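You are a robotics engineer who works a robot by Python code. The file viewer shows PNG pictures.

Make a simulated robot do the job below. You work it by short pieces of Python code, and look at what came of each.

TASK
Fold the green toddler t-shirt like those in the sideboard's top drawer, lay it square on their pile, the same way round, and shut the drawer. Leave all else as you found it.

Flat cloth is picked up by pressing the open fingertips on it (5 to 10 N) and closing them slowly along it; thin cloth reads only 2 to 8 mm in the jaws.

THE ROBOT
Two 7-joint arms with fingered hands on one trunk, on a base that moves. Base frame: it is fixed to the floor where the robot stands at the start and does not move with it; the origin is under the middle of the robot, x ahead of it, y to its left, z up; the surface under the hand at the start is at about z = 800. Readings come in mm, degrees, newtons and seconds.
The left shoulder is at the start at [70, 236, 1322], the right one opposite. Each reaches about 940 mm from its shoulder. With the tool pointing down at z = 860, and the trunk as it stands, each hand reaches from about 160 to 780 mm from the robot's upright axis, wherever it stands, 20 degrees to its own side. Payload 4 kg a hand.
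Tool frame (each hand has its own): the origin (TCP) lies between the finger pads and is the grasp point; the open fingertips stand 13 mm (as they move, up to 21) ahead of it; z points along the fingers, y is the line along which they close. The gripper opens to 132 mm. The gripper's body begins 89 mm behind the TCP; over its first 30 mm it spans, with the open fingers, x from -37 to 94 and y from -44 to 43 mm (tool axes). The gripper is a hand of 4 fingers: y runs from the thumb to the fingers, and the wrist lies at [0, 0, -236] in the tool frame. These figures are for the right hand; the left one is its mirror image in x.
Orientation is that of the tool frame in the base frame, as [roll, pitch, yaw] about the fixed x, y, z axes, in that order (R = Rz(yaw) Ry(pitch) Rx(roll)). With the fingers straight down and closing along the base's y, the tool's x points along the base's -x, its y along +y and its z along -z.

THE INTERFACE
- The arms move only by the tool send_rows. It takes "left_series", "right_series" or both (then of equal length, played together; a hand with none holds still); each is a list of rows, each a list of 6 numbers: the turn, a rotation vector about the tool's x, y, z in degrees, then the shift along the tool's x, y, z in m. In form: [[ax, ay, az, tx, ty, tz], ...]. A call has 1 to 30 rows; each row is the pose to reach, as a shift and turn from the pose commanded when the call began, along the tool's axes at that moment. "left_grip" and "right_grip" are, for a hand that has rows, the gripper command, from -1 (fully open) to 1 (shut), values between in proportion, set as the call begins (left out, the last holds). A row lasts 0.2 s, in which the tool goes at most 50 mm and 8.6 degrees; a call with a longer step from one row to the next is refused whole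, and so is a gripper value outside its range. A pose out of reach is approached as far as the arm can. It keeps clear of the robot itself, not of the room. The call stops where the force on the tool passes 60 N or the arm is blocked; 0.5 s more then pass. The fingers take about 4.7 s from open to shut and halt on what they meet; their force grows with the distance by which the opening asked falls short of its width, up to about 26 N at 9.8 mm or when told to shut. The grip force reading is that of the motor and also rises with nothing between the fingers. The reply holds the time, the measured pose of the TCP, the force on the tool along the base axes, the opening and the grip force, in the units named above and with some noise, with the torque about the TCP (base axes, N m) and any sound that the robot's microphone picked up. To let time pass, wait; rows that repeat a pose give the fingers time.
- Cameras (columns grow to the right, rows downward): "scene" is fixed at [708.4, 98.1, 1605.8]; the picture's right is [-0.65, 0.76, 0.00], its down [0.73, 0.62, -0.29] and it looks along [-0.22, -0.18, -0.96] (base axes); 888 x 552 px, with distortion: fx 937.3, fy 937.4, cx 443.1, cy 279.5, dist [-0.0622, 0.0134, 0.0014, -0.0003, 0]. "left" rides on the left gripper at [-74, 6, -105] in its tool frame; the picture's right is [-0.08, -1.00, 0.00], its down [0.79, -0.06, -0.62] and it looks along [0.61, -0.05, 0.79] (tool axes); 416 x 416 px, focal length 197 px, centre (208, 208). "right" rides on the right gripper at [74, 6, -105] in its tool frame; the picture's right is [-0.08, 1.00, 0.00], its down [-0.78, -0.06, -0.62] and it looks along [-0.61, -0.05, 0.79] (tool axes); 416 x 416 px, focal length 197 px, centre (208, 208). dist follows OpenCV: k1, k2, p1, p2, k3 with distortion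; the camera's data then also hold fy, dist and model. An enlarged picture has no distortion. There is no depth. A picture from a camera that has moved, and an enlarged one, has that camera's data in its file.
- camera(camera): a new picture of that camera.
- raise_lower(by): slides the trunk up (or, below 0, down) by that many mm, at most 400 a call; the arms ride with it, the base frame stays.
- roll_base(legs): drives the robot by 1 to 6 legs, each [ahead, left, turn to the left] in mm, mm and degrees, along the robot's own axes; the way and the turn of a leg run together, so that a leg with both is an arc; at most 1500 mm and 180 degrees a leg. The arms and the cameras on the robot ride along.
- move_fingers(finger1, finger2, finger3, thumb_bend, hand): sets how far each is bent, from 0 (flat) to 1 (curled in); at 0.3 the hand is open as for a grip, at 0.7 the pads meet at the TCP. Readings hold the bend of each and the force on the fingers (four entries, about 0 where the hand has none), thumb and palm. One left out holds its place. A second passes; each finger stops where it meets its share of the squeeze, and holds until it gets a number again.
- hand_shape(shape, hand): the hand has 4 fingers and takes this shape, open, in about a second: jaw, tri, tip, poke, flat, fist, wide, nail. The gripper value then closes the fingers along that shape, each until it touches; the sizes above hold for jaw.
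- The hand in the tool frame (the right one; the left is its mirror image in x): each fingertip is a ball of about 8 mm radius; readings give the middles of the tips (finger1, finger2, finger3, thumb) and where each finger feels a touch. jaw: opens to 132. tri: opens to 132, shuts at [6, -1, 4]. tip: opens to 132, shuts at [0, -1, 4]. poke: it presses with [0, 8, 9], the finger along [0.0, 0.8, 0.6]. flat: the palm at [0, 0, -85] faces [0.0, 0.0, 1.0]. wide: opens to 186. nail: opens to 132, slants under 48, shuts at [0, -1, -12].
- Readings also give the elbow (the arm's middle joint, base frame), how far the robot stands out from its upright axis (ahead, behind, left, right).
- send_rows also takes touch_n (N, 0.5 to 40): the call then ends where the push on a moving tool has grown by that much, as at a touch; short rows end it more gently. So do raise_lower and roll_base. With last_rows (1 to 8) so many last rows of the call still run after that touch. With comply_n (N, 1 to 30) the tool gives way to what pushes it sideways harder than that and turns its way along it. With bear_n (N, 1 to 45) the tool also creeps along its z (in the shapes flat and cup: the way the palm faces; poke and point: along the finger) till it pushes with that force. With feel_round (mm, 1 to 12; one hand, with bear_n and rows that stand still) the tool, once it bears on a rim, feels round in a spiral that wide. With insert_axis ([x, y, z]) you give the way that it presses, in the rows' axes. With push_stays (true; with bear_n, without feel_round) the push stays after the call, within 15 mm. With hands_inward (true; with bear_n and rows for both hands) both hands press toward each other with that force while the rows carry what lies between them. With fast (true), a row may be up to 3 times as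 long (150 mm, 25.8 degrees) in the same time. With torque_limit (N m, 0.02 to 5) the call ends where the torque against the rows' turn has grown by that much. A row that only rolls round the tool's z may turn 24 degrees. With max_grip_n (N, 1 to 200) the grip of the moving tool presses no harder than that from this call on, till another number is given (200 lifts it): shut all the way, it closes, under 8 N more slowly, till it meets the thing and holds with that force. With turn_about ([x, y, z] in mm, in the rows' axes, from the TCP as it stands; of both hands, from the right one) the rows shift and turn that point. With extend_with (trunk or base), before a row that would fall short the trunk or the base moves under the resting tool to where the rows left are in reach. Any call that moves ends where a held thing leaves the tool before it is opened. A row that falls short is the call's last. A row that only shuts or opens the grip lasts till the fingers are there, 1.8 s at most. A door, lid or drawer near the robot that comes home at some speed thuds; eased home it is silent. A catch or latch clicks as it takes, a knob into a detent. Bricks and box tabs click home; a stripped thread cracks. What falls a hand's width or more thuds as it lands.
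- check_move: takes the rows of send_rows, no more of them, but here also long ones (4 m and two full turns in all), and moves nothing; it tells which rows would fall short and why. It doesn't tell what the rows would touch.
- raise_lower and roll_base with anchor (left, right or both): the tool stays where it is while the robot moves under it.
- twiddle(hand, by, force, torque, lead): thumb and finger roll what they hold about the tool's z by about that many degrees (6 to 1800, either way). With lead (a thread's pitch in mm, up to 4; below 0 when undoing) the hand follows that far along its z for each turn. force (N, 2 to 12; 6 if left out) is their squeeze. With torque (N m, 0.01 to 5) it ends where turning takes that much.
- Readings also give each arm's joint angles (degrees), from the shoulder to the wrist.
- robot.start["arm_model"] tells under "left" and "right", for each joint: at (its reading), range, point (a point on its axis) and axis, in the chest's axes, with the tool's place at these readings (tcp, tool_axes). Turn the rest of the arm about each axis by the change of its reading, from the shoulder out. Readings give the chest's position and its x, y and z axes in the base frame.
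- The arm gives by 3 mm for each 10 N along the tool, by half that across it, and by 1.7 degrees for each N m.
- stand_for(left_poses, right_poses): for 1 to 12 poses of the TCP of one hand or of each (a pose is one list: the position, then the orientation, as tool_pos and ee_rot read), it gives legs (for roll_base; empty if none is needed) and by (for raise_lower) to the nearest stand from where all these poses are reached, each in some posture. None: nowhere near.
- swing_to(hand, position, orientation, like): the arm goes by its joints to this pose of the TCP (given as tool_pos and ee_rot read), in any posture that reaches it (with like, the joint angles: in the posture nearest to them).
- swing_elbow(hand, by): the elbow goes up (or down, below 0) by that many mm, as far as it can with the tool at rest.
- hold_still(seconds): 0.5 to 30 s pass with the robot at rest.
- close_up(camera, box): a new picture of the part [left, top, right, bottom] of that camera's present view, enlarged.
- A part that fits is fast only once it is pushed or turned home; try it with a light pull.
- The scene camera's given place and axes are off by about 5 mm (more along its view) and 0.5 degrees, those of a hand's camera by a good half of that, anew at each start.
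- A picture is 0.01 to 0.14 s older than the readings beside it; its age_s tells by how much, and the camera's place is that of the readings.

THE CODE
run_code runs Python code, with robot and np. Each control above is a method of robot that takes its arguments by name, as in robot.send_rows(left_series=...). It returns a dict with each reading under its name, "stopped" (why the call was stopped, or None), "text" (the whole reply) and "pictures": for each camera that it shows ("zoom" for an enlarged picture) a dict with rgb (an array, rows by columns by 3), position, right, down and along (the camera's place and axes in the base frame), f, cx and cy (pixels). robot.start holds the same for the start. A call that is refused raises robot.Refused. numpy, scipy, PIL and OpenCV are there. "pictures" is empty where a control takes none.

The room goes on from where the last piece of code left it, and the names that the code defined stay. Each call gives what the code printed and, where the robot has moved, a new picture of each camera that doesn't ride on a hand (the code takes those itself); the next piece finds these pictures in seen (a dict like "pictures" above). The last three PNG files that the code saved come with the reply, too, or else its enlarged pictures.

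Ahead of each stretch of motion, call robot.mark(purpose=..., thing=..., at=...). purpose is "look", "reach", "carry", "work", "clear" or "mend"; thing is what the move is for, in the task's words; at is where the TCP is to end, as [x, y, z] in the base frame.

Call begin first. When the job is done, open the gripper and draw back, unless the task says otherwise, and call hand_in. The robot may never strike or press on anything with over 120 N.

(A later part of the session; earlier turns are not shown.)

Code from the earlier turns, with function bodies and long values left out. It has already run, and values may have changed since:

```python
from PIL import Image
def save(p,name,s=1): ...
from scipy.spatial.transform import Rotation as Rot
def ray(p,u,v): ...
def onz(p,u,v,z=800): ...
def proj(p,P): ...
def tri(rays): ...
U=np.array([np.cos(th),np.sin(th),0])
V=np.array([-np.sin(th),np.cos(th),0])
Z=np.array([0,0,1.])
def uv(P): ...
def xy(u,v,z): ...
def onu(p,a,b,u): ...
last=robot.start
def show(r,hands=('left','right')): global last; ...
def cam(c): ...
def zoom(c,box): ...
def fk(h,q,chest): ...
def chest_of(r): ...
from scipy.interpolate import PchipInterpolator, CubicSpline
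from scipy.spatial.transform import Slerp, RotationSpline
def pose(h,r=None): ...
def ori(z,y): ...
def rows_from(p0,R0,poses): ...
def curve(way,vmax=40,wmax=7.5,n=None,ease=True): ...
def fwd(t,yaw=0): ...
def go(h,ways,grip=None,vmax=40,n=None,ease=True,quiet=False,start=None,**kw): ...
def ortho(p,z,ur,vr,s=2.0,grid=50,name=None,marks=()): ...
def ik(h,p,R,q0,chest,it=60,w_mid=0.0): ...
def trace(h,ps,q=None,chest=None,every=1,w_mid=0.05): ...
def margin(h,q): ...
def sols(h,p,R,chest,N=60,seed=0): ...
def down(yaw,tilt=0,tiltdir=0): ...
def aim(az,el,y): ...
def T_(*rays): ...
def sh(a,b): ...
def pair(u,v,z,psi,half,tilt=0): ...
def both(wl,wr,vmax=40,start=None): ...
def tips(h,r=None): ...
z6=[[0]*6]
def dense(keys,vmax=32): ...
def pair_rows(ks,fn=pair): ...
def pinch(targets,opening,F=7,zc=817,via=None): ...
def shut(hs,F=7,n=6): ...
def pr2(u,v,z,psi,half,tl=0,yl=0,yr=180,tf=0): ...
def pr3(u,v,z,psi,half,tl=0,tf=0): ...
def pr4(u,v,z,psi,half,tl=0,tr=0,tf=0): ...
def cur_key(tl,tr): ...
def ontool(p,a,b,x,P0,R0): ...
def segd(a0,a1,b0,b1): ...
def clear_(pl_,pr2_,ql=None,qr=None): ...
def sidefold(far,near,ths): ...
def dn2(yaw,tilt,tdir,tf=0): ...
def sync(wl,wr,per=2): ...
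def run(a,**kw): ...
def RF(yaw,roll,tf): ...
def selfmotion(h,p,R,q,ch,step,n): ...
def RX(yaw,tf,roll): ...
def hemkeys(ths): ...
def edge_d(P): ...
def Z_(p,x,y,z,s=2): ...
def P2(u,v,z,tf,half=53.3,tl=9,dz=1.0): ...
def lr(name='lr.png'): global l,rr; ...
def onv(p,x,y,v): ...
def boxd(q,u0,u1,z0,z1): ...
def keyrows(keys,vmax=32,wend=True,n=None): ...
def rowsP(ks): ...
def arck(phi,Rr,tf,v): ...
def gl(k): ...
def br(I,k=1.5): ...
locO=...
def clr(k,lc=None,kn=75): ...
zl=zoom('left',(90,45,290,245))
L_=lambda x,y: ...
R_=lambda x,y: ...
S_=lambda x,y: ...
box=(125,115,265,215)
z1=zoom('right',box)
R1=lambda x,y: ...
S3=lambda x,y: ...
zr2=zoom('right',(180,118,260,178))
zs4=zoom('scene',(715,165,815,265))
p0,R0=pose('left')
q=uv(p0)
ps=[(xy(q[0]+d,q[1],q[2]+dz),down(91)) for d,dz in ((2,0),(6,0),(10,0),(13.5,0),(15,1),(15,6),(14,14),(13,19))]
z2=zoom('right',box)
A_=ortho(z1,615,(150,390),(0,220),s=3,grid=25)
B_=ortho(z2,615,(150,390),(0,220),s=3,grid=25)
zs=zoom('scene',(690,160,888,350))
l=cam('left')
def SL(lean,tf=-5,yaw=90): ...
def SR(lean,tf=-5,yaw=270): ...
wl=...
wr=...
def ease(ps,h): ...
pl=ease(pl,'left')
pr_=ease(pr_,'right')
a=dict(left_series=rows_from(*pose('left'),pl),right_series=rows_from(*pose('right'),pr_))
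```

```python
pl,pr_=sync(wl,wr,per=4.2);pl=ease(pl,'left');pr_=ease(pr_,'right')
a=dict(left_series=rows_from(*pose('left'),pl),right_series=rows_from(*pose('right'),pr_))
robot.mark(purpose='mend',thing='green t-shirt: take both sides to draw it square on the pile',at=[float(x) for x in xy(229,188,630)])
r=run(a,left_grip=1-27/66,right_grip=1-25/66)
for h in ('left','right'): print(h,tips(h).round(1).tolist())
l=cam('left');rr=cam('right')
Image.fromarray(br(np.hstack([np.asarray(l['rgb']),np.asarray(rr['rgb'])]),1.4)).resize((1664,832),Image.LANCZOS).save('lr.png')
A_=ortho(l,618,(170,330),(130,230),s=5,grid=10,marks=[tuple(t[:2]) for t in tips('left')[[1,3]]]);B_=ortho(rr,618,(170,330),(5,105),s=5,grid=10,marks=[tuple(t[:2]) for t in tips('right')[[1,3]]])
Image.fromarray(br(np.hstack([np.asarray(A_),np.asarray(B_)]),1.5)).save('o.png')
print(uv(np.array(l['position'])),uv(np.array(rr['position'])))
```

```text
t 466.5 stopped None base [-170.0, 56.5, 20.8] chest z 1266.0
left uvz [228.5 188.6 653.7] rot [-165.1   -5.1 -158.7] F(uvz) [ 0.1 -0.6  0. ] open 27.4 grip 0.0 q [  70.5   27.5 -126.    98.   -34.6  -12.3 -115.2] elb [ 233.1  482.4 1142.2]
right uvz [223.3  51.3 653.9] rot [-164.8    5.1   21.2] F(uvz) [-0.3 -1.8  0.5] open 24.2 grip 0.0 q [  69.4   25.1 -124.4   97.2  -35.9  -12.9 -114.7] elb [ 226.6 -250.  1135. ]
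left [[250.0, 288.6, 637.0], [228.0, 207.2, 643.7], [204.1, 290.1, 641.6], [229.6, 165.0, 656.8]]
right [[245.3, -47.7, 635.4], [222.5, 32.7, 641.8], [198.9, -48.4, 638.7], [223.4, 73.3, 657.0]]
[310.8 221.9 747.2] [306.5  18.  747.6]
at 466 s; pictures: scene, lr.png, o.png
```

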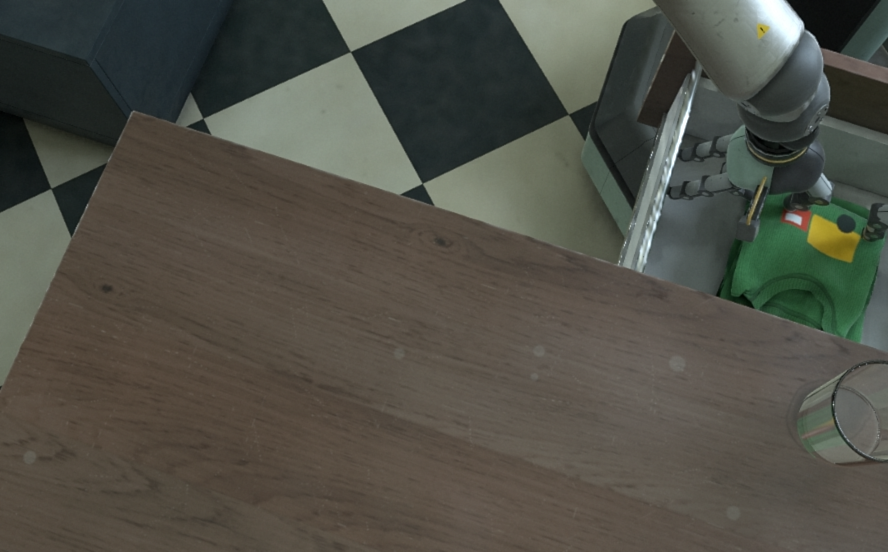

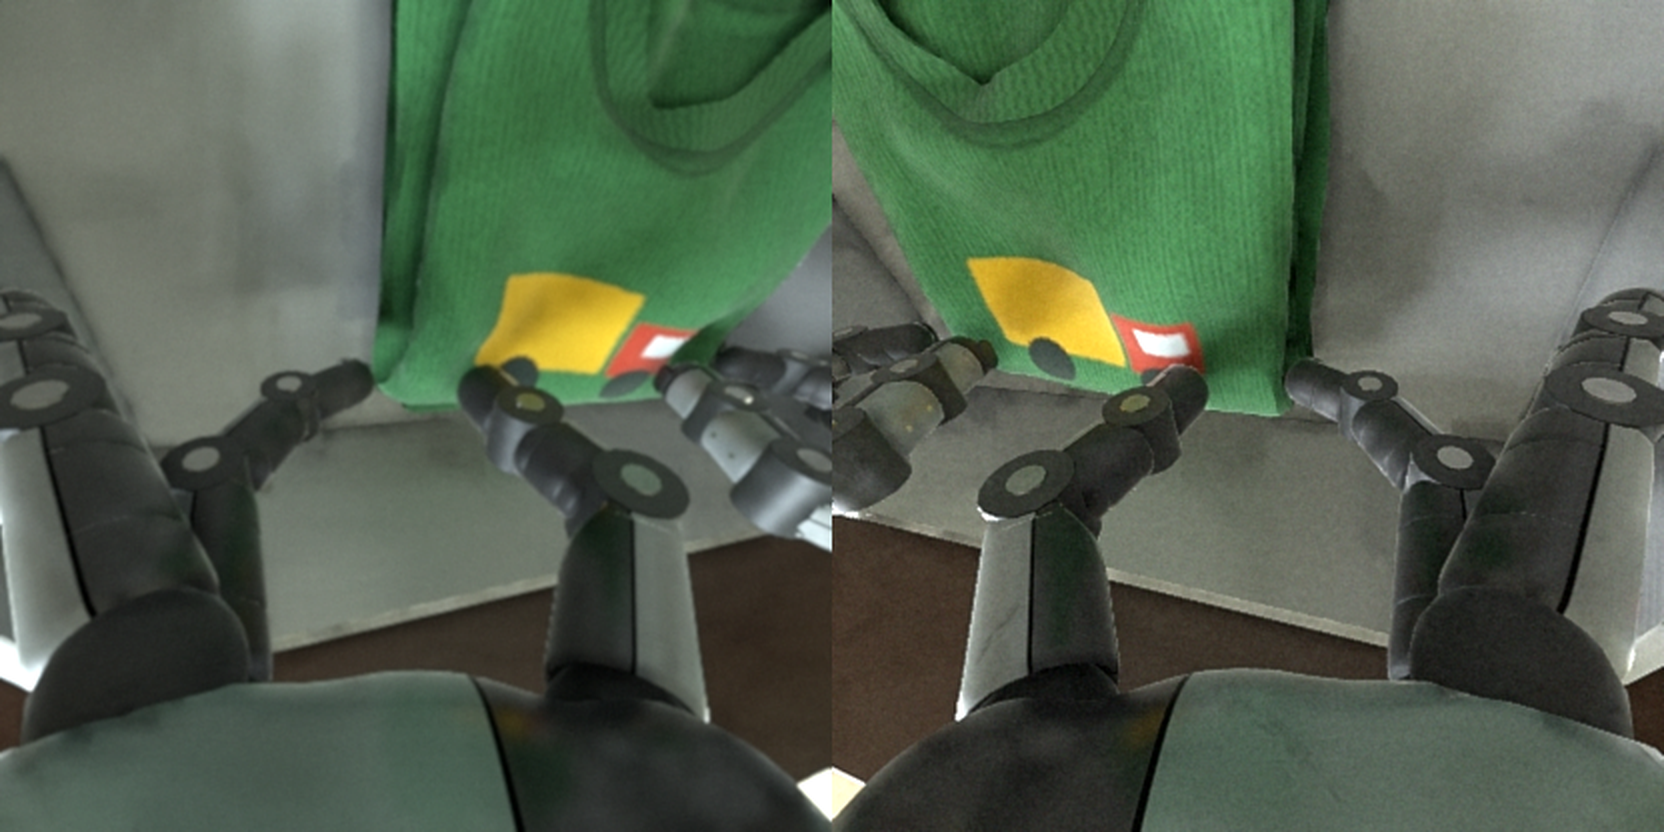

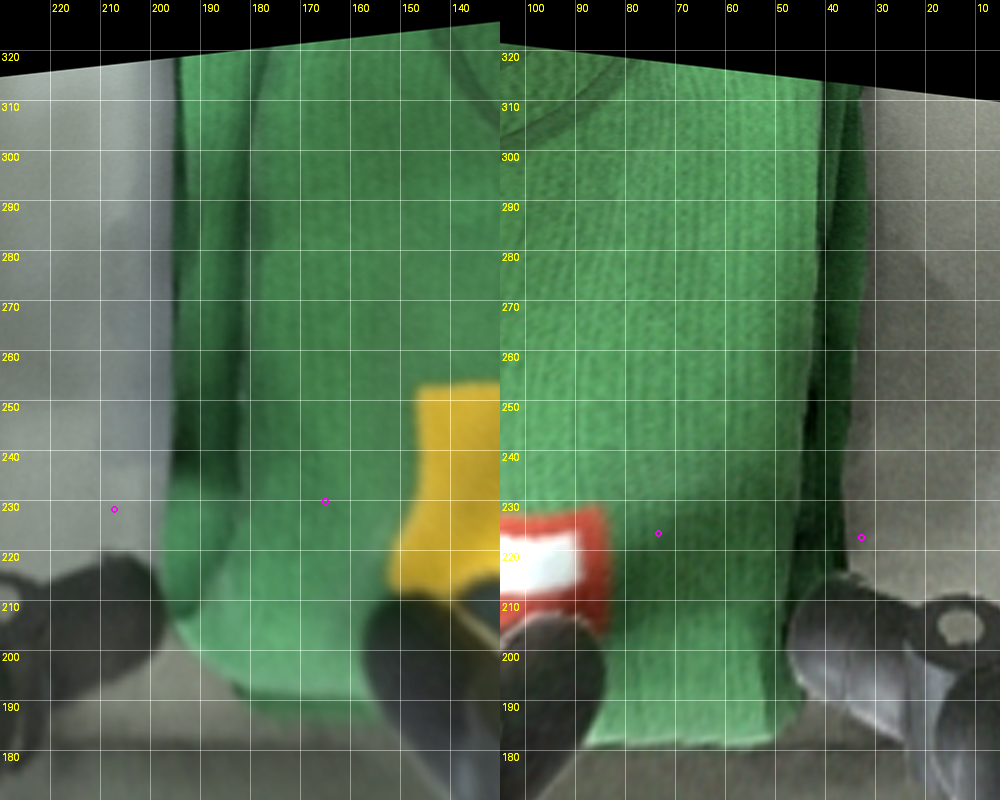

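```python
a={}
for h,(u,v,R) in {'left':(229,187.5,SL(15)),'right':(224,50.5,SR(15))}.items():
    rw=rows_from(*pose(h),curve([pose(h),(xy(u,v,636),R)],n=4));a[h+'_series']=rw+[rw[-1]]*4
r=run(a,bear_n=5)
for h in ('left','right'): print(h,tips(h).round(1).tolist(),r[h+'_finger forces'])
l=cam('left');rr=cam('right')
Image.fromarray(br(np.hstack([np.asarray(l['rgb']),np.asarray(rr['rgb'])]),1.4)).resize((1664,832),Image.LANCZOS).save('lr.png')
```

```text
t 468.2 stopped None base [-170.0, 56.5, 20.8] chest z 1266.1
left uvz [228.6 185.4 629.1] rot [-164.9   -5.1 -158.8] F(uvz) [0.3 0.1 3.9] open 27.5 grip 0.1 q [  67.6   25.6 -126.4   93.4  -32.4  -11.5 -117.3] elb [ 229.3  473.  1126. ]
right uvz [224.3  49.8 639.1] rot [-165.     5.2   21.5] F(uvz) [-0.2 -2.1  1.1] open 24.2 grip 0.0 q [  68.    24.1 -124.9   94.3  -34.9  -12.2 -116.3] elb [ 225.3 -245.  1127. ]
left [[250.2, 285.2, 612.1], [228.2, 203.9, 619.0], [204.3, 286.8, 616.6], [229.7, 161.7, 632.3]] [0.0, 0.0, 0.0, 0.0, 0.1, 0.0]
right [[246.8, -49.1, 620.9], [223.6, 31.2, 627.1], [200.5, -50.1, 624.3], [224.3, 71.9, 642.1]] [0.0, 0.1, 0.0, 0.1, 0.0, 0.0]
at 468 s; pictures: scene, lr.png
```

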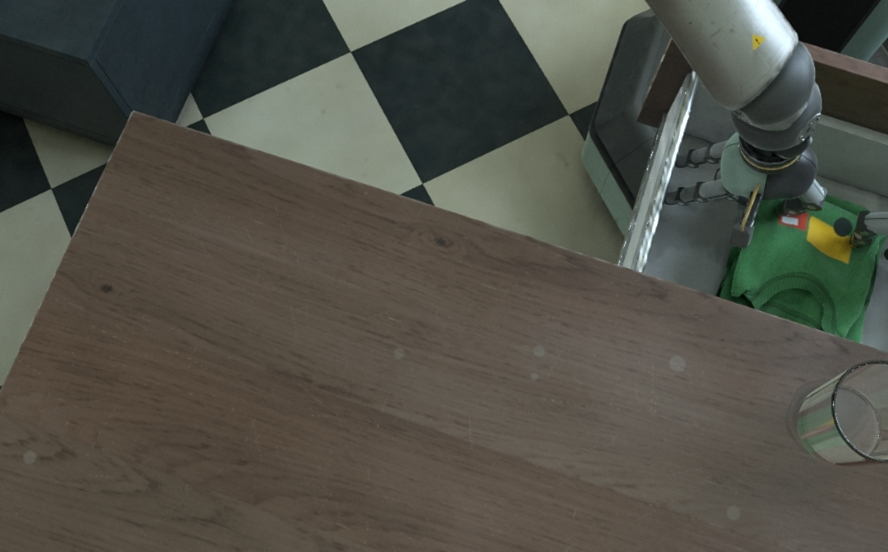

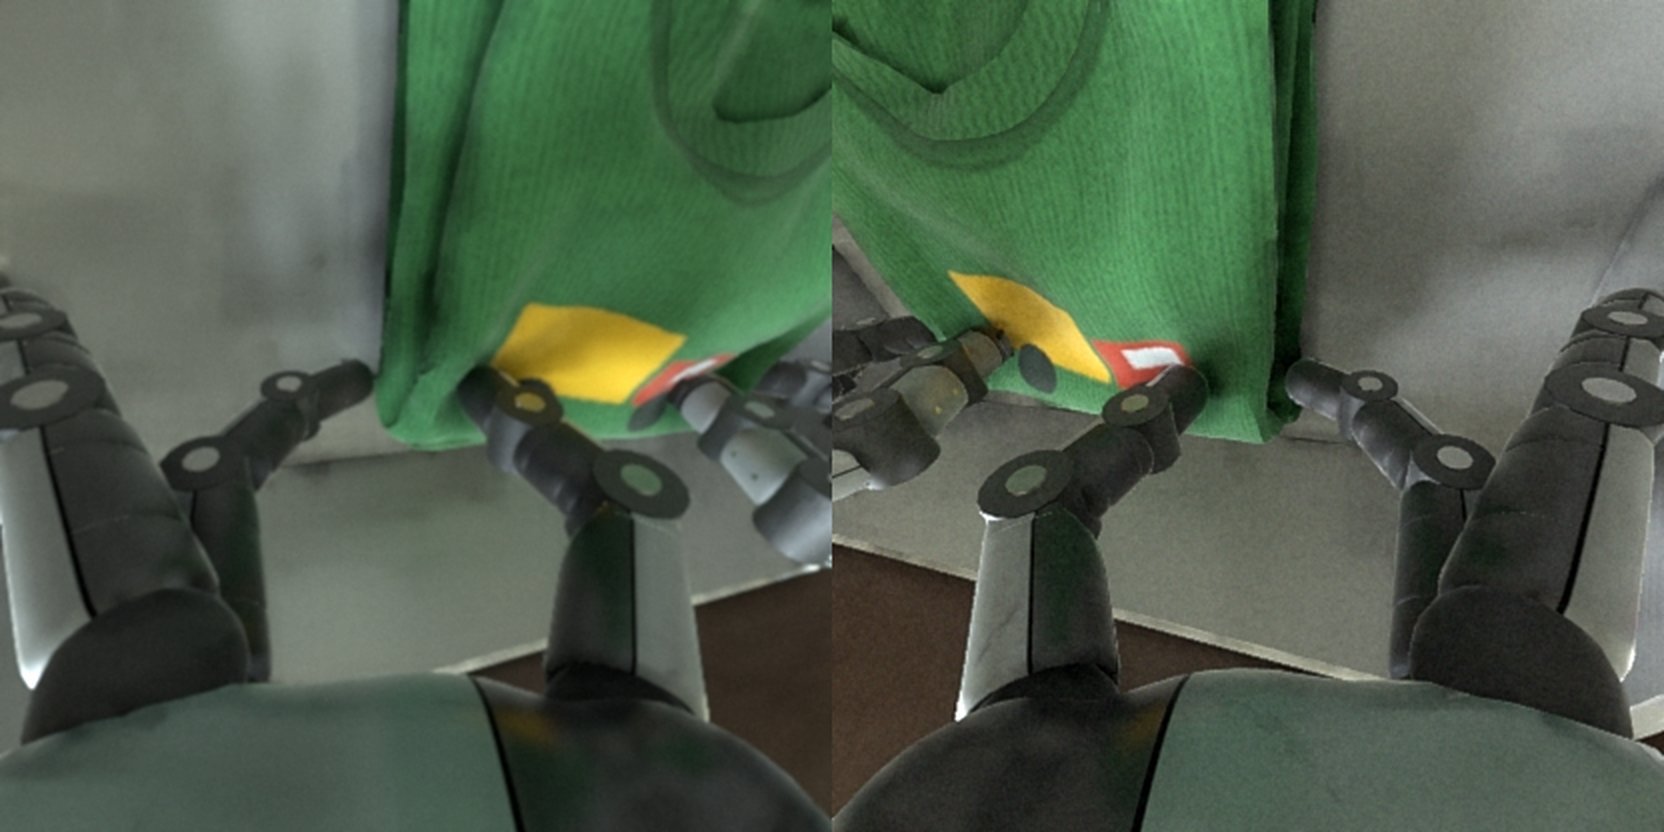

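```python
r=run(dict(left_series=z6*6,right_series=z6*6),bear_n=6)
print(r['text'][:600])
for h in ('left','right'): print(h,tips(h).round(1).tolist(),r[h+'_finger forces'])
l=cam('left');rr=cam('right')
Image.fromarray(br(np.hstack([np.asarray(l['rgb']),np.asarray(rr['rgb'])]),1.4)).resize((1664,832),Image.LANCZOS).save('lr.png')
```

```text
t 469.9 stopped None base [-170.0, 56.5, 20.8] chest z 1266.1
left uvz [228.3 184.8 628.6] rot [-164.8   -5.1 -158.8] F(uvz) [0.4 0.9 6. ] open 26.6 grip 0.0 q [  67.5   25.6 -126.4   93.3  -32.3  -11.5 -117.3] elb [ 229.  472. 1125.]
right uvz [224.1  50.8 634.4] rot [-165.     5.1   21.5] F(uvz) [-0.  -2.2  1.8] open 24.2 grip 0.0 q [  67.4   23.7 -125.    93.4  -34.5  -12.1 -116.6] elb [ 224.  -242.6 1123.9]
clock: 469.9
left_tool_pos: [145.1, 255.4, 628.6]
left_ee_rot: [-164.8, -5.1, -158.8]
left_ft_force: [0.0, 1.0, 6.0]
left_mean force: [0.13, 0.65, 5.61]
left_wrist_torque: [-0.05, 0.02, -0.01]
left_opening: 26.6
left_grip_force: 0.0
left_shape: tip
left_bend: [0.02, 0.62, 0.01, 0.62]
left_finger forces: [0.0, 0.0, 0.1, 0.1, 0.0, 0.1]
left_fingertips: [[-22.7, 100.4, -11.5], [-0.4, 20.5, 4.9], [23.4, 101.7, -12.3], [0.0, -23.4, 4.4]]
left_joint angles: [67.5, 25.6, -126.4, 93.3, -32.3, -11.5, -117.3]
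left_elbow: [41.0, 523.0, 1125.0]
right_tool_pos: [190.1, 129.1, 634.4]
right_ee_rot: [-165.0, 
left [[249.9, 284.7, 611.4], [227.9, 203.3, 618.5], [204.0, 286.3, 615.9], [228.4, 161.1, 630.5]] [0.0, 0.0, 0.1, 0.1, 0.0, 0.1]
right [[246.6, -48.0, 616.2], [223.4, 32.2, 622.4], [200.3, -49.0, 619.6], [224.0, 72.9, 637.4]] [0.0, 0.0, 0.0, 0.1, 0.0, 0.0]
at 470 s; pictures: scene, lr.png
```

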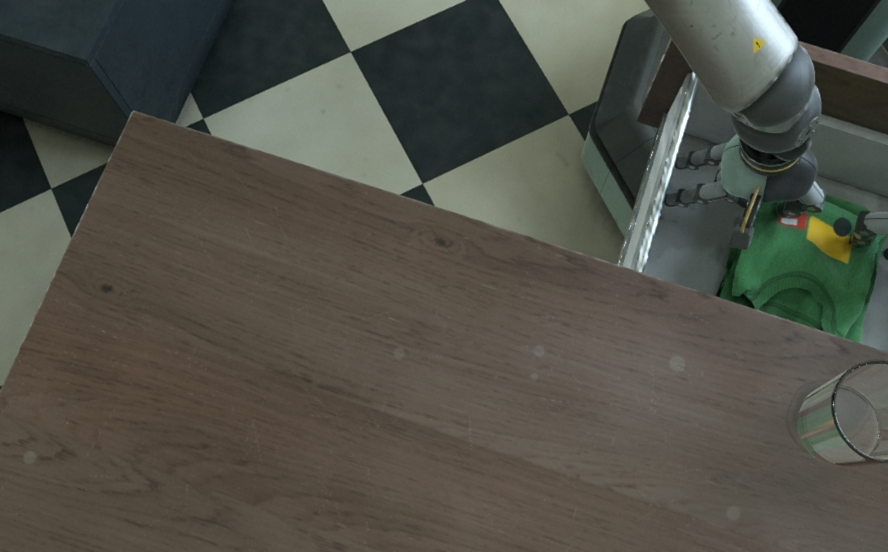

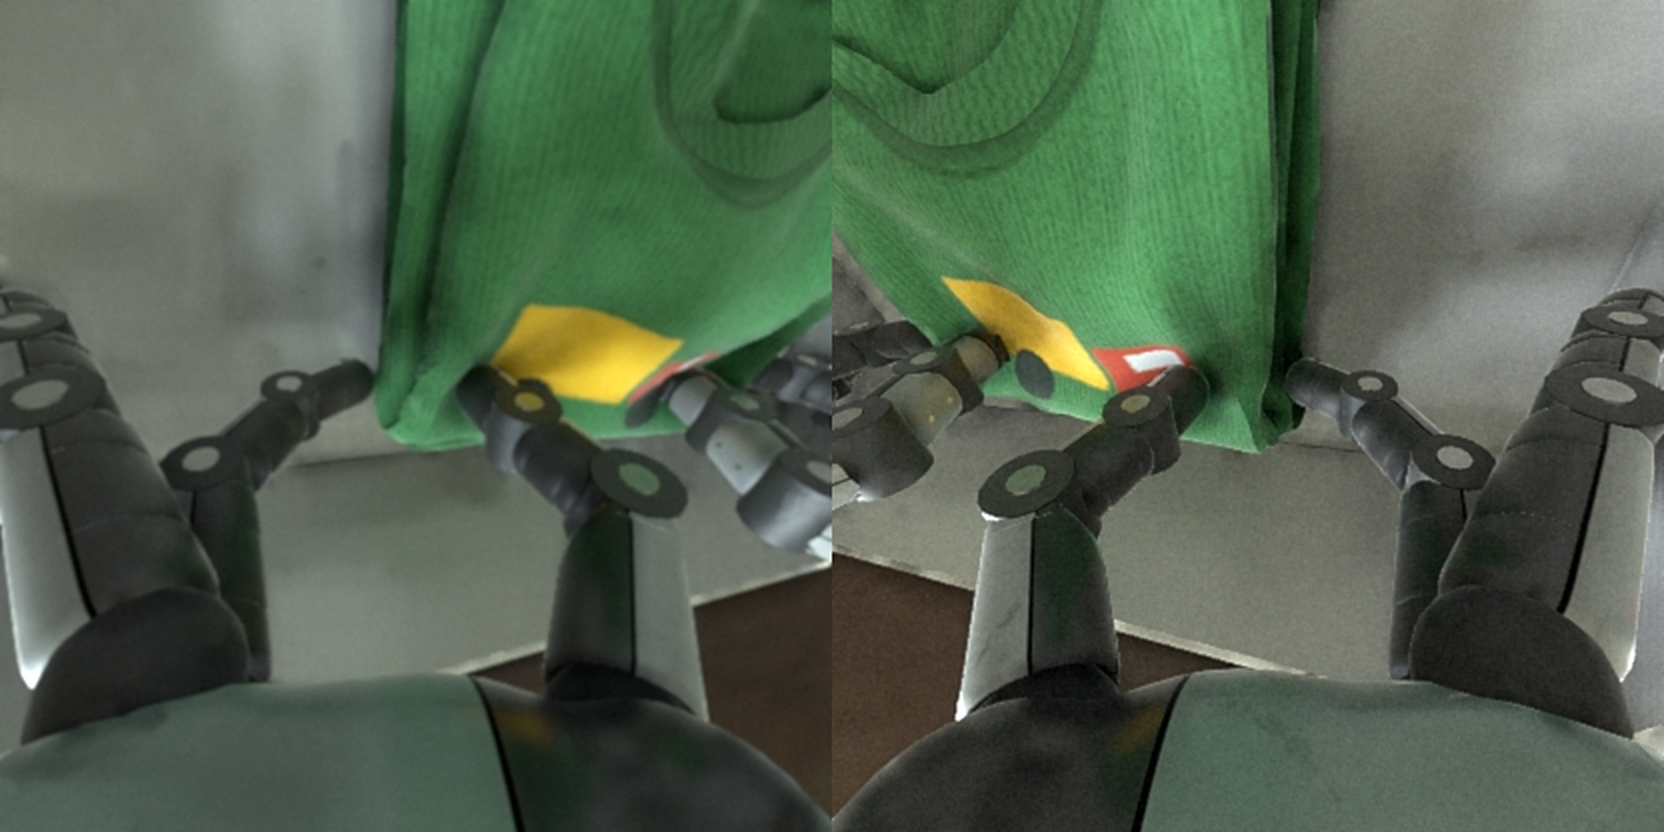

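```python
p0,R0=pose('right')
r=run(dict(right_series=rows_from(p0,R0,[(p0-d*Z-0.2*d*V,R0) for d in (1.5,3,4.2,4.5)])))
for h in ('left','right'): print(h,tips(h).round(1).tolist(),r[h+'_finger forces'],uv(r[h+'_ft_force']))
zl=zoom('left',(150,140,270,260));zr=zoom('right',(150,140,270,260))
Image.fromarray(br(np.hstack([np.asarray(zl['rgb']),np.asarray(zr['rgb'])]),1.7)).resize((1664,832),Image.LANCZOS).save('lr.png')
```

```text
t 470.8 stopped None base [-170.0, 56.5, 20.8] chest z 1266.0
right uvz [223.8  50.3 631. ] rot [-164.9    5.1   21.5] F(uvz) [ 0.1 -2.7  4.7] open 25.0 grip 0.0 q [  67.    23.6 -125.1   92.8  -34.   -12.  -117.1] elb [ 223.1 -242.1 1120.9]
left [[249.8, 284.8, 611.5], [227.8, 203.5, 618.6], [204.0, 286.4, 616.0], [228.3, 161.2, 630.6]] [0.0, 0.0, 0.1, 0.0, 0.0, 0.0] [0.3 0.8 5.7]
right [[246.3, -48.5, 612.6], [223.0, 31.7, 619.0], [199.9, -49.5, 616.0], [224.3, 73.5, 633.7]] [0.0, 0.6, 0.0, 0.0, 0.1, 0.0] [ 0.1 -2.7  4.7]
at 472 s; pictures: scene, lr.png
```

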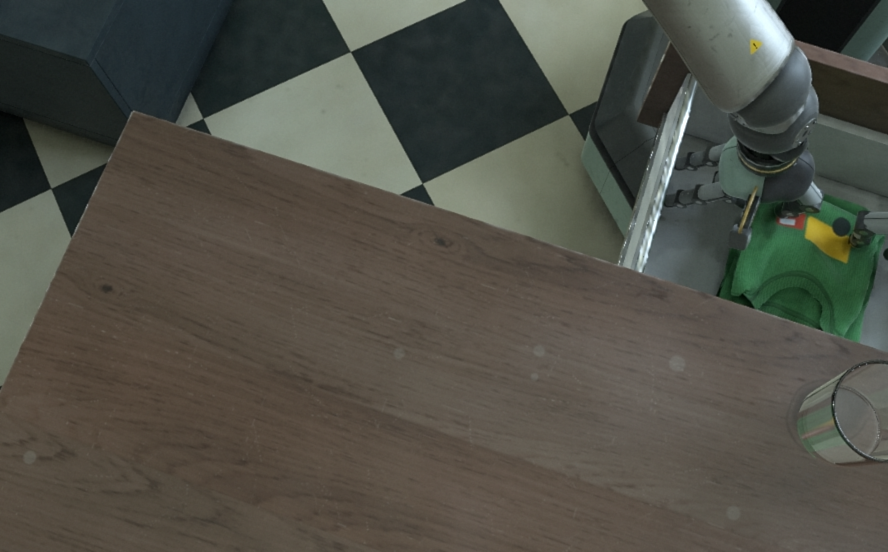

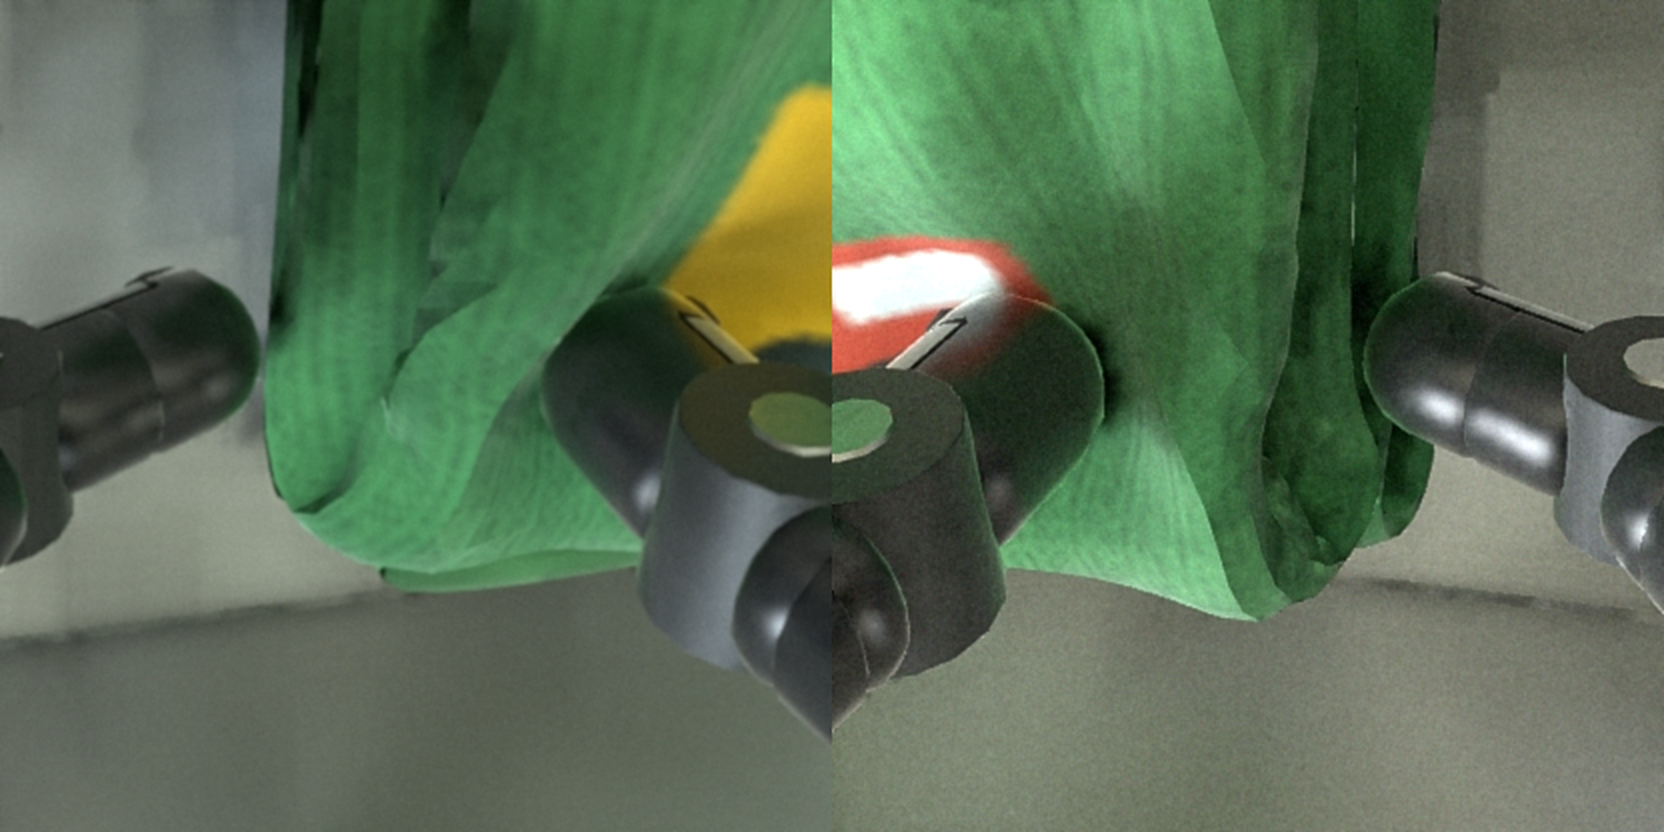

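```python
def about_thumb(h,R,dthumb=0.0,T=None):
    "TCP pose that keeps the thumb ball where it is (T), with the thumb moved dthumb along tool y by closing"
    loc_=np.array(last[h+'_fingertips'])[3]+np.array([0,dthumb,0])
    return T-R@loc_,R
Tb={h:pose(h)[0]+pose(h)[1]@np.array(last[h+'_fingertips'])[3] for h in ('left','right')}
ps=[about_thumb('right',SR(le),0,Tb['right']-0.5*Z) for le in (13,10.5,9.6)]
r=run(dict(right_series=rows_from(*pose('right'),ps)))
print(tips('right').round(1).tolist(),r['right_finger forces'])
a={}
ds=[1.5,4.2,7,9.5,11,11,11]
a['left_series']=rows_from(*pose('left'),[about_thumb('left',SL(14.5),d,Tb['left']) for d in ds])
a['right_series']=rows_from(*pose('right'),[about_thumb('right',SR(le),min(d,10),Tb['right']) for d,le in zip(ds,(9.8,10.8,13,16,18,18,18))])
r=run(a,left_grip=1,right_grip=1,bear_n=5)
for h in ('left','right'): print(h,tips(h).round(1).tolist(),r[h+'_finger forces'])
l=cam('left');rr=cam('right')
Image.fromarray(br(np.hstack([np.asarray(l['rgb']),np.asarray(rr['rgb'])]),1.5)).resize((1664,832),Image.LANCZOS).save('lr.png')
zs=zoom('scene',(690,160,888,350));save(zs,'zs.png',1)
```

```text
t 473.5 stopped None base [-170.0, 56.5, 20.8] chest z 1265.9
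right uvz [224.9  50.  633.3] rot [-170.3    4.9   21.6] F(uvz) [-0.  -1.7  5.3] open 24.2 grip 0.1 q [  68.1   19.8 -124.8   92.2  -40.3  -14.1 -112.3] elb [ 233.  -219.1 1124. ]
[[248.5, -49.9, 624.3], [224.4, 30.3, 623.1], [202.1, -51.1, 627.6], [225.3, 71.6, 633.4]] [0.0, 0.1, 0.1, 0.0, 0.1, 0.0]
t 475.4 stopped None base [-170.0, 56.5, 20.8] chest z 1265.9
left uvz [228.6 174.5 631.8] rot [-165.8   -5.  -158.2] F(uvz) [ 0.9 -0.   5.1] open 3.5 grip 26.5 q [  67.6   23.9 -125.6   93.3  -34.1  -12.5 -115. ] elb [ 232.9  462.9 1125.1]
right uvz [223.4  60.3 633.9] rot [-162.5    5.2   21. ] F(uvz) [-0.  -3.3  3.4] open 0.0 grip 25.8 q [  66.3   24.4 -124.3   93.2  -32.2  -11.5 -117.7] elb [ 220.2 -246.3 1119. ]
left [[249.2, 267.4, 611.5], [227.8, 178.6, 625.1], [203.8, 267.3, 616.6], [229.1, 160.4, 632.2]] [0.1, 0.0, 0.0, 0.0, 0.0, 0.1]
right [[243.9, -31.1, 608.5], [222.3, 54.7, 625.8], [198.1, -29.7, 611.8], [223.8, 71.4, 633.1]] [0.0, 0.0, 0.1, 0.1, 0.0, 0.0]
at 475 s; pictures: scene, lr.png, zs.png
```

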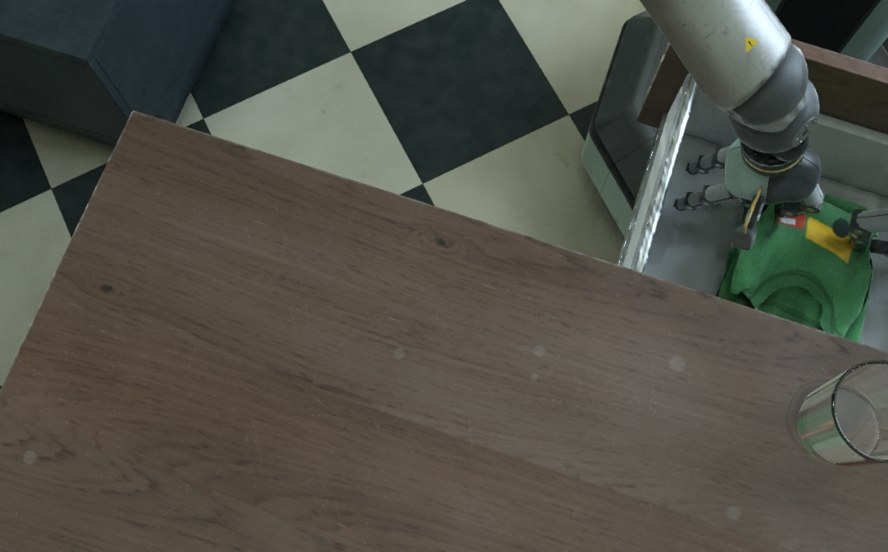

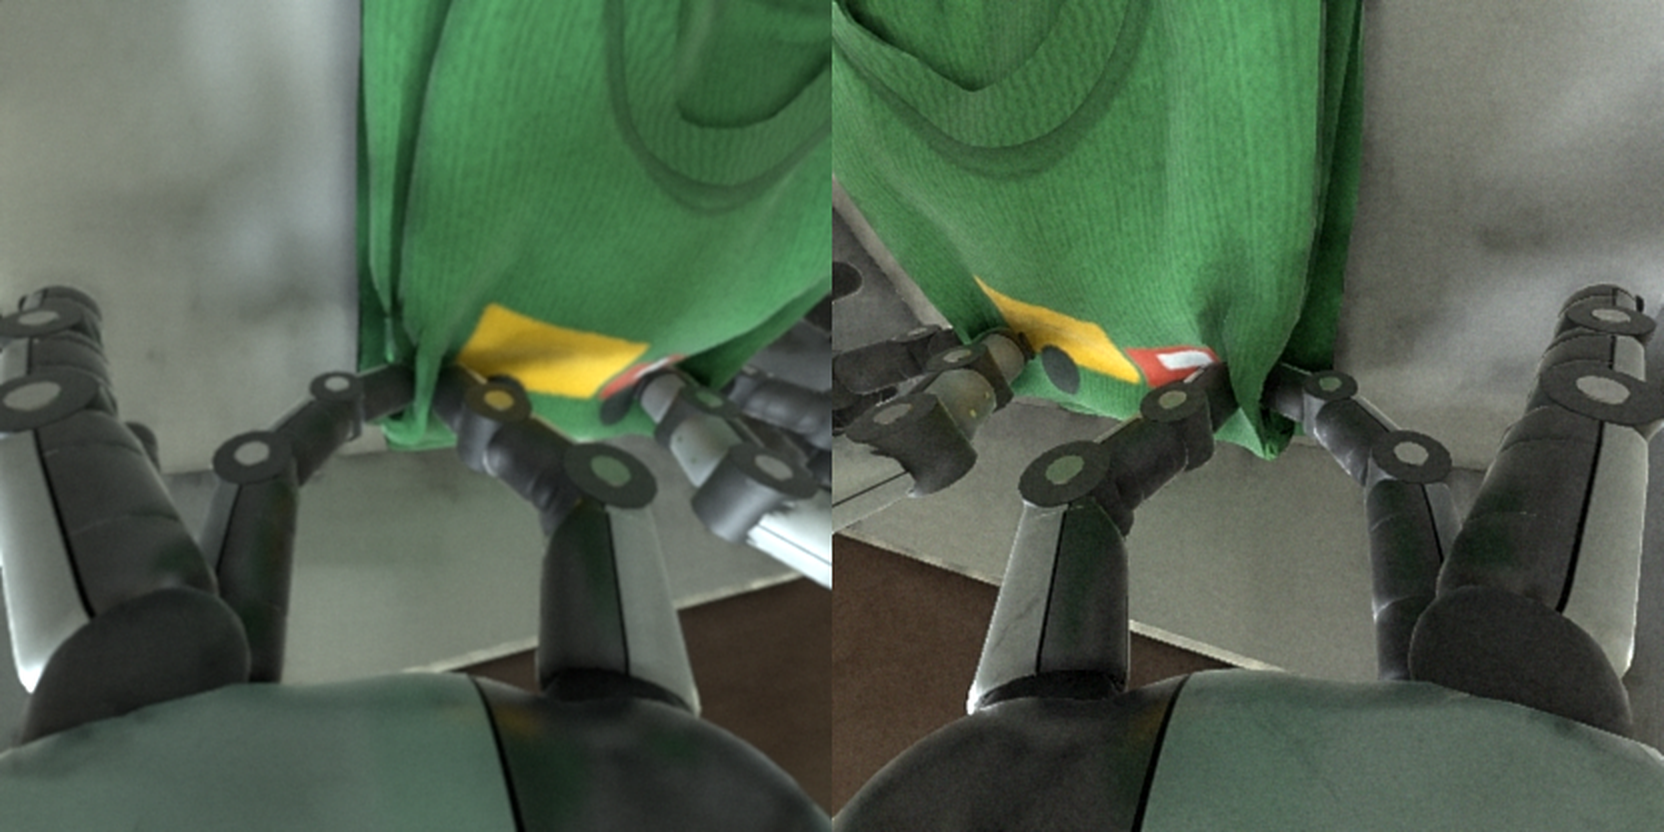

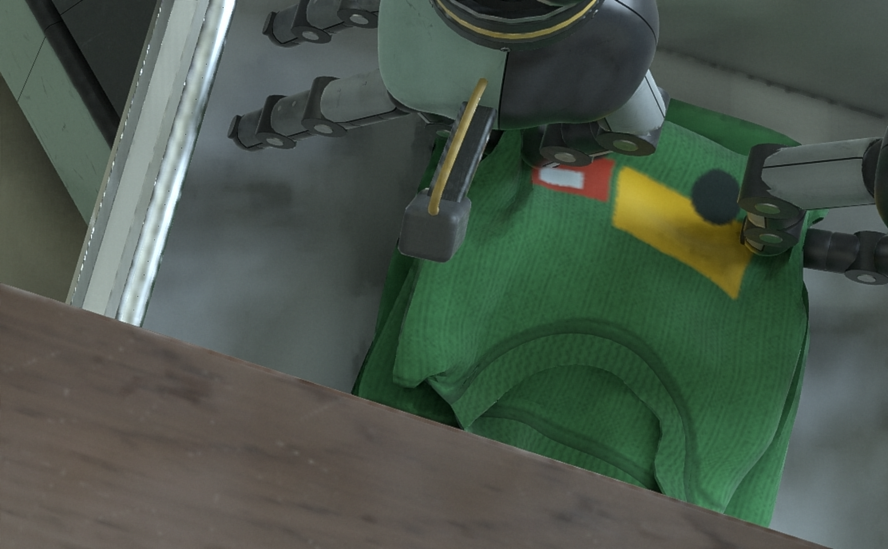

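```python
robot.mark(purpose='mend',thing='green t-shirt: draw it square on the pile',at=[float(x) for x in xy(205,171,636)])
zs0=zs
a={}
for h in ('left','right'):
    p0,R0=pose(h);k={'left':1.15,'right':0.9}[h]
    a[h+'_series']=rows_from(p0,R0,[(p0+dz*Z-d*k*U-0.13*d*V,R0) for d,dz in ((0,2.5),(0.5,6.5),(2.5,9.5),(5.5,11),(7.5,11))])
r=run(a)
l=cam('left');rr=cam('right')
Image.fromarray(br(np.hstack([np.asarray(l['rgb']),np.asarray(rr['rgb'])]),1.5)).resize((1664,832),Image.LANCZOS).save('lr.png')
zs=zoom('scene',(690,160,888,350));Image.fromarray(br(zs['rgb'],1.4)).save('zs.png')
zl=zoom('left',(140,100,280,240));zr=zoom('right',(140,100,280,240))
Image.fromarray(br(np.hstack([np.asarray(zl['rgb']),np.asarray(zr['rgb'])]),1.9)).resize((1664,832),Image.LANCZOS).save('lr2.png')
```

```text
t 476.9 stopped None base [-170.1, 56.5, 20.8] chest z 1266.2
left uvz [219.6 174.2 641.9] rot [-165.9   -5.  -158.2] F(uvz) [ 0.4 -0.5  0.2] open 3.4 grip 25.2 q [  68.4   24.8 -125.4   96.4  -35.   -14.3 -113.6] elb [ 233.4  466.9 1128.8]
right uvz [216.5  59.7 644. ] rot [-162.5    5.2   20.9] F(uvz) [ 0.3 -2.   0.5] open 0.0 grip 25.6 q [  67.1   25.5 -124.1   96.2  -32.9  -12.8 -116.7] elb [ 220.1 -251.8 1123.9]
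at 478 s; pictures: scene, lr.png, zs.png, lr2.png
```

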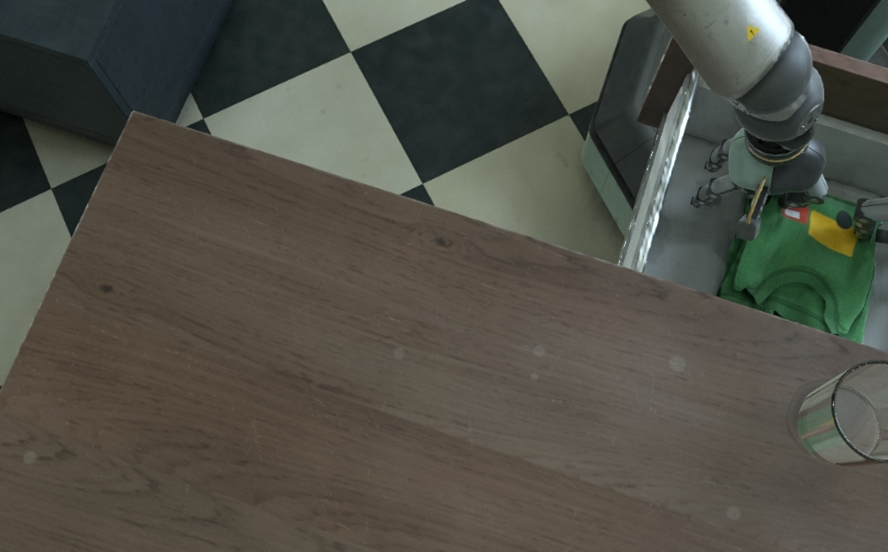

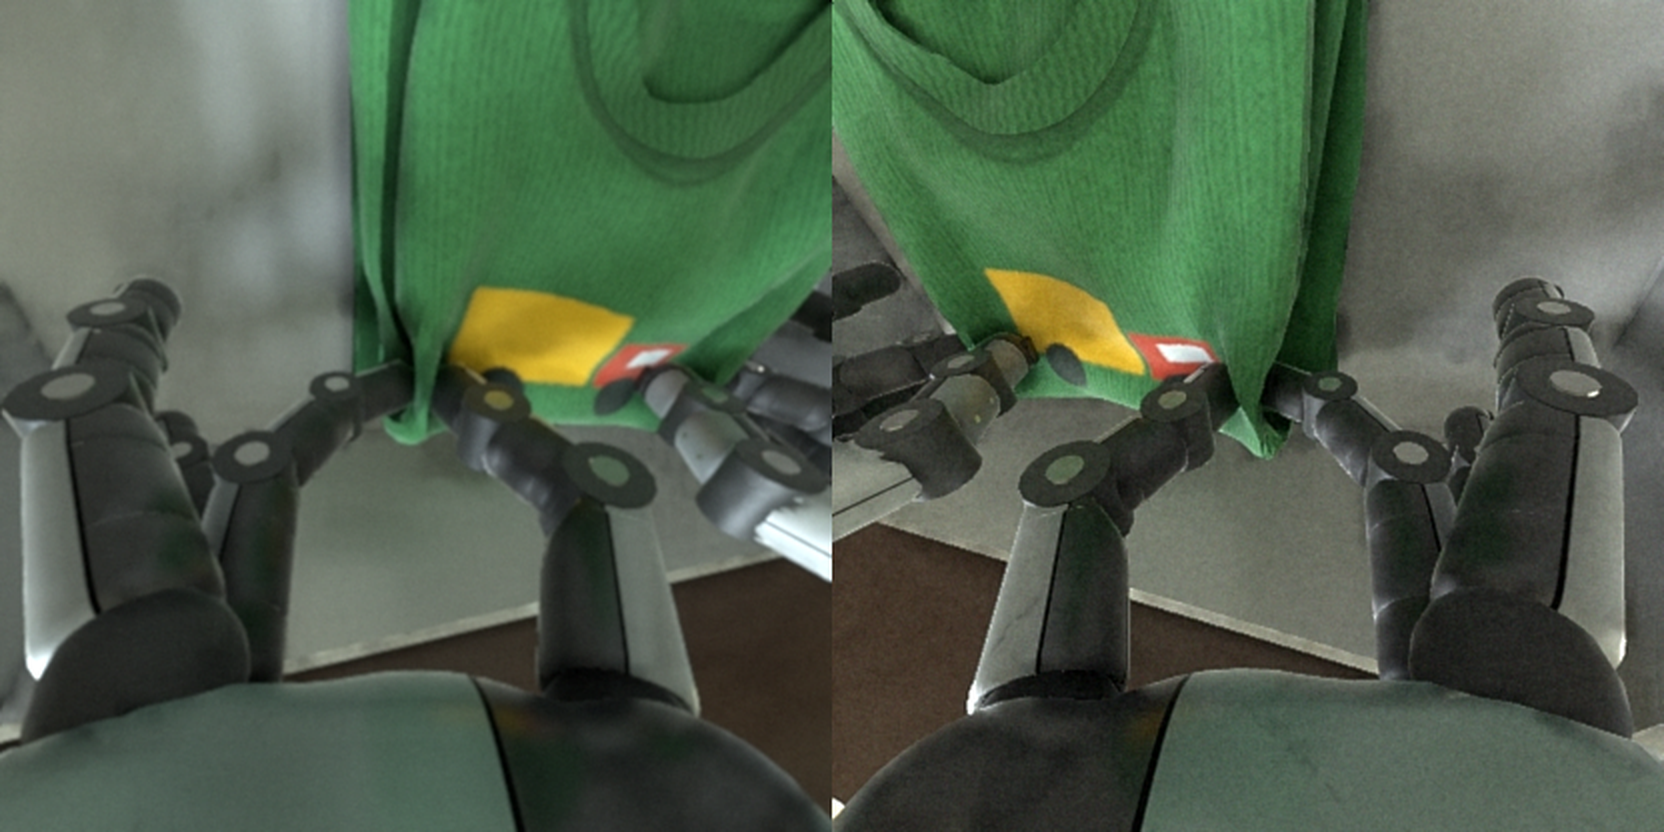

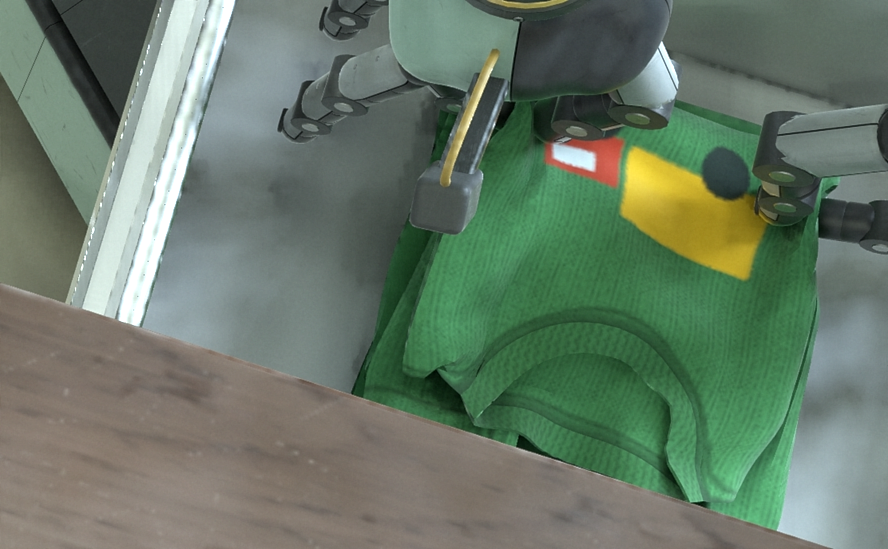

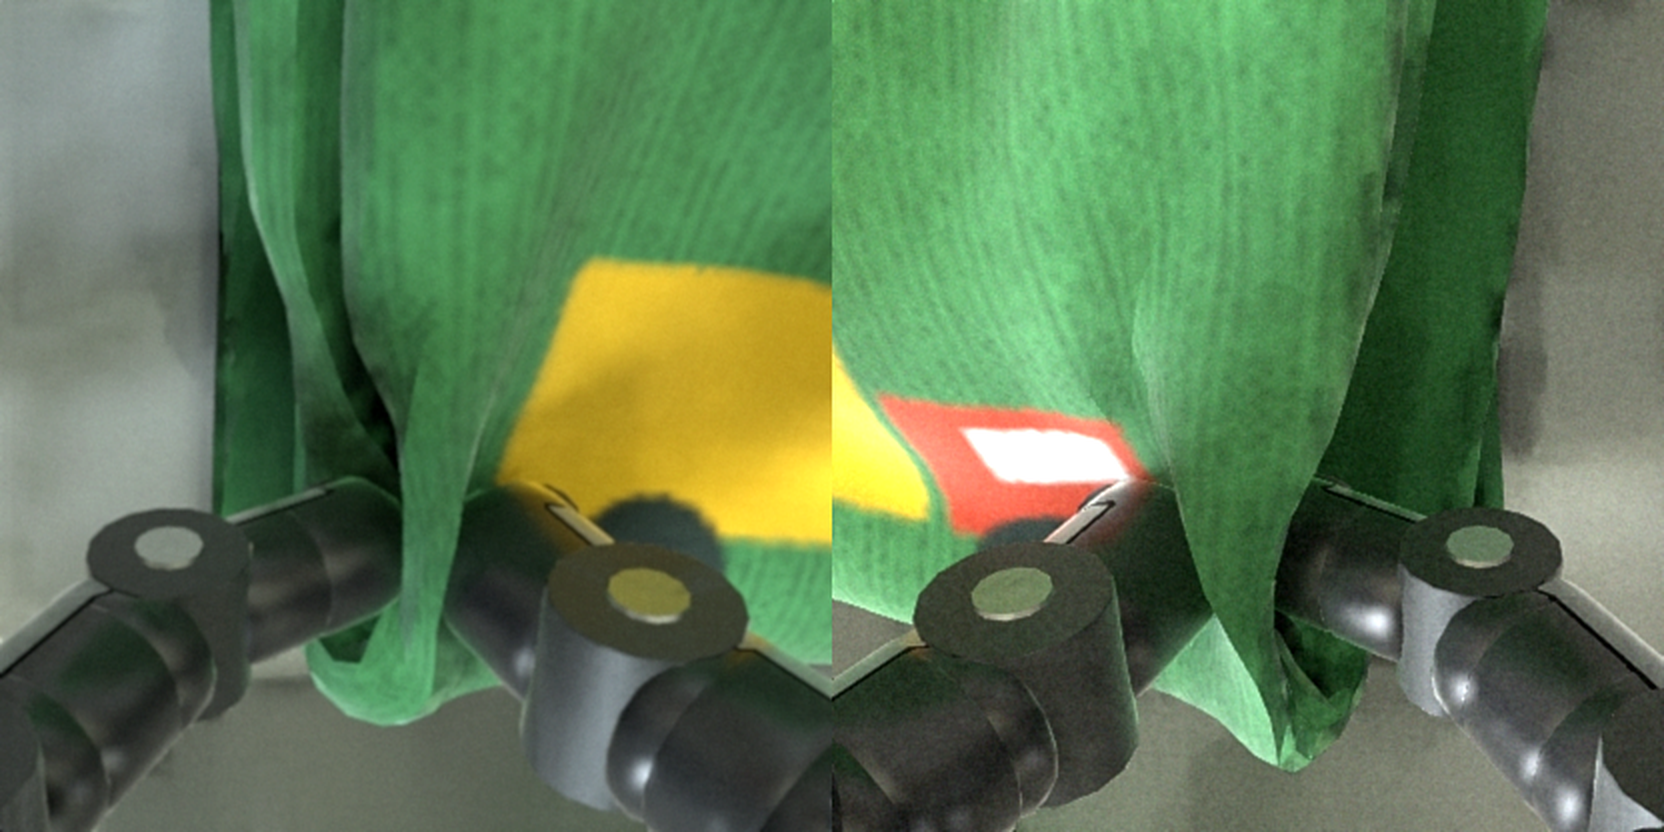

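```python
a={}
for h in ('left','right'):
    p0,R0=pose(h);D={'left':15.5,'right':12}[h];dv={'left':-3.5,'right':-4}[h]
    a[h+'_series']=rows_from(p0,R0,[(p0+dz*Z-t*D*U+t*dv*V,R0) for t,dz in ((.12,0),(.38,-.5),(.66,-1.5),(.88,-3.5),(1,-5.5),(1,-6.5))])
r=run(a)
l=cam('left');rr=cam('right')
Image.fromarray(br(np.hstack([np.asarray(l['rgb']),np.asarray(rr['rgb'])]),1.5)).resize((1664,832),Image.LANCZOS).save('lr.png')
zs=zoom('scene',(690,150,888,350));Image.fromarray(br(zs['rgb'],1.4)).save('zs.png')
Image.fromarray(br(ortho(zs,618,(140,360),(0,220),s=3.5,grid=25),1.4)).save('o.png')
```

```text
t 479.8 stopped None base [-170.0, 56.5, 20.8] chest z 1266.3
left uvz [204.6 170.3 635.2] rot [-165.9   -5.  -158.2] F(uvz) [ 0.8 -0.4  1.2] open 3.4 grip 25.9 q [  66.9   24.4 -125.8   97.1  -34.2  -16.2 -113.4] elb [ 230.8  465.  1122.1]
right uvz [204.7  56.4 637. ] rot [-162.5    5.3   21. ] F(uvz) [ 0.2 -2.4  1.6] open 0.0 grip 26.1 q [  66.    26.  -124.7   96.8  -31.7  -14.1 -117.4] elb [ 215.8 -255.2 1118.1]
at 480 s; pictures: scene, lr.png, zs.png, o.png
```

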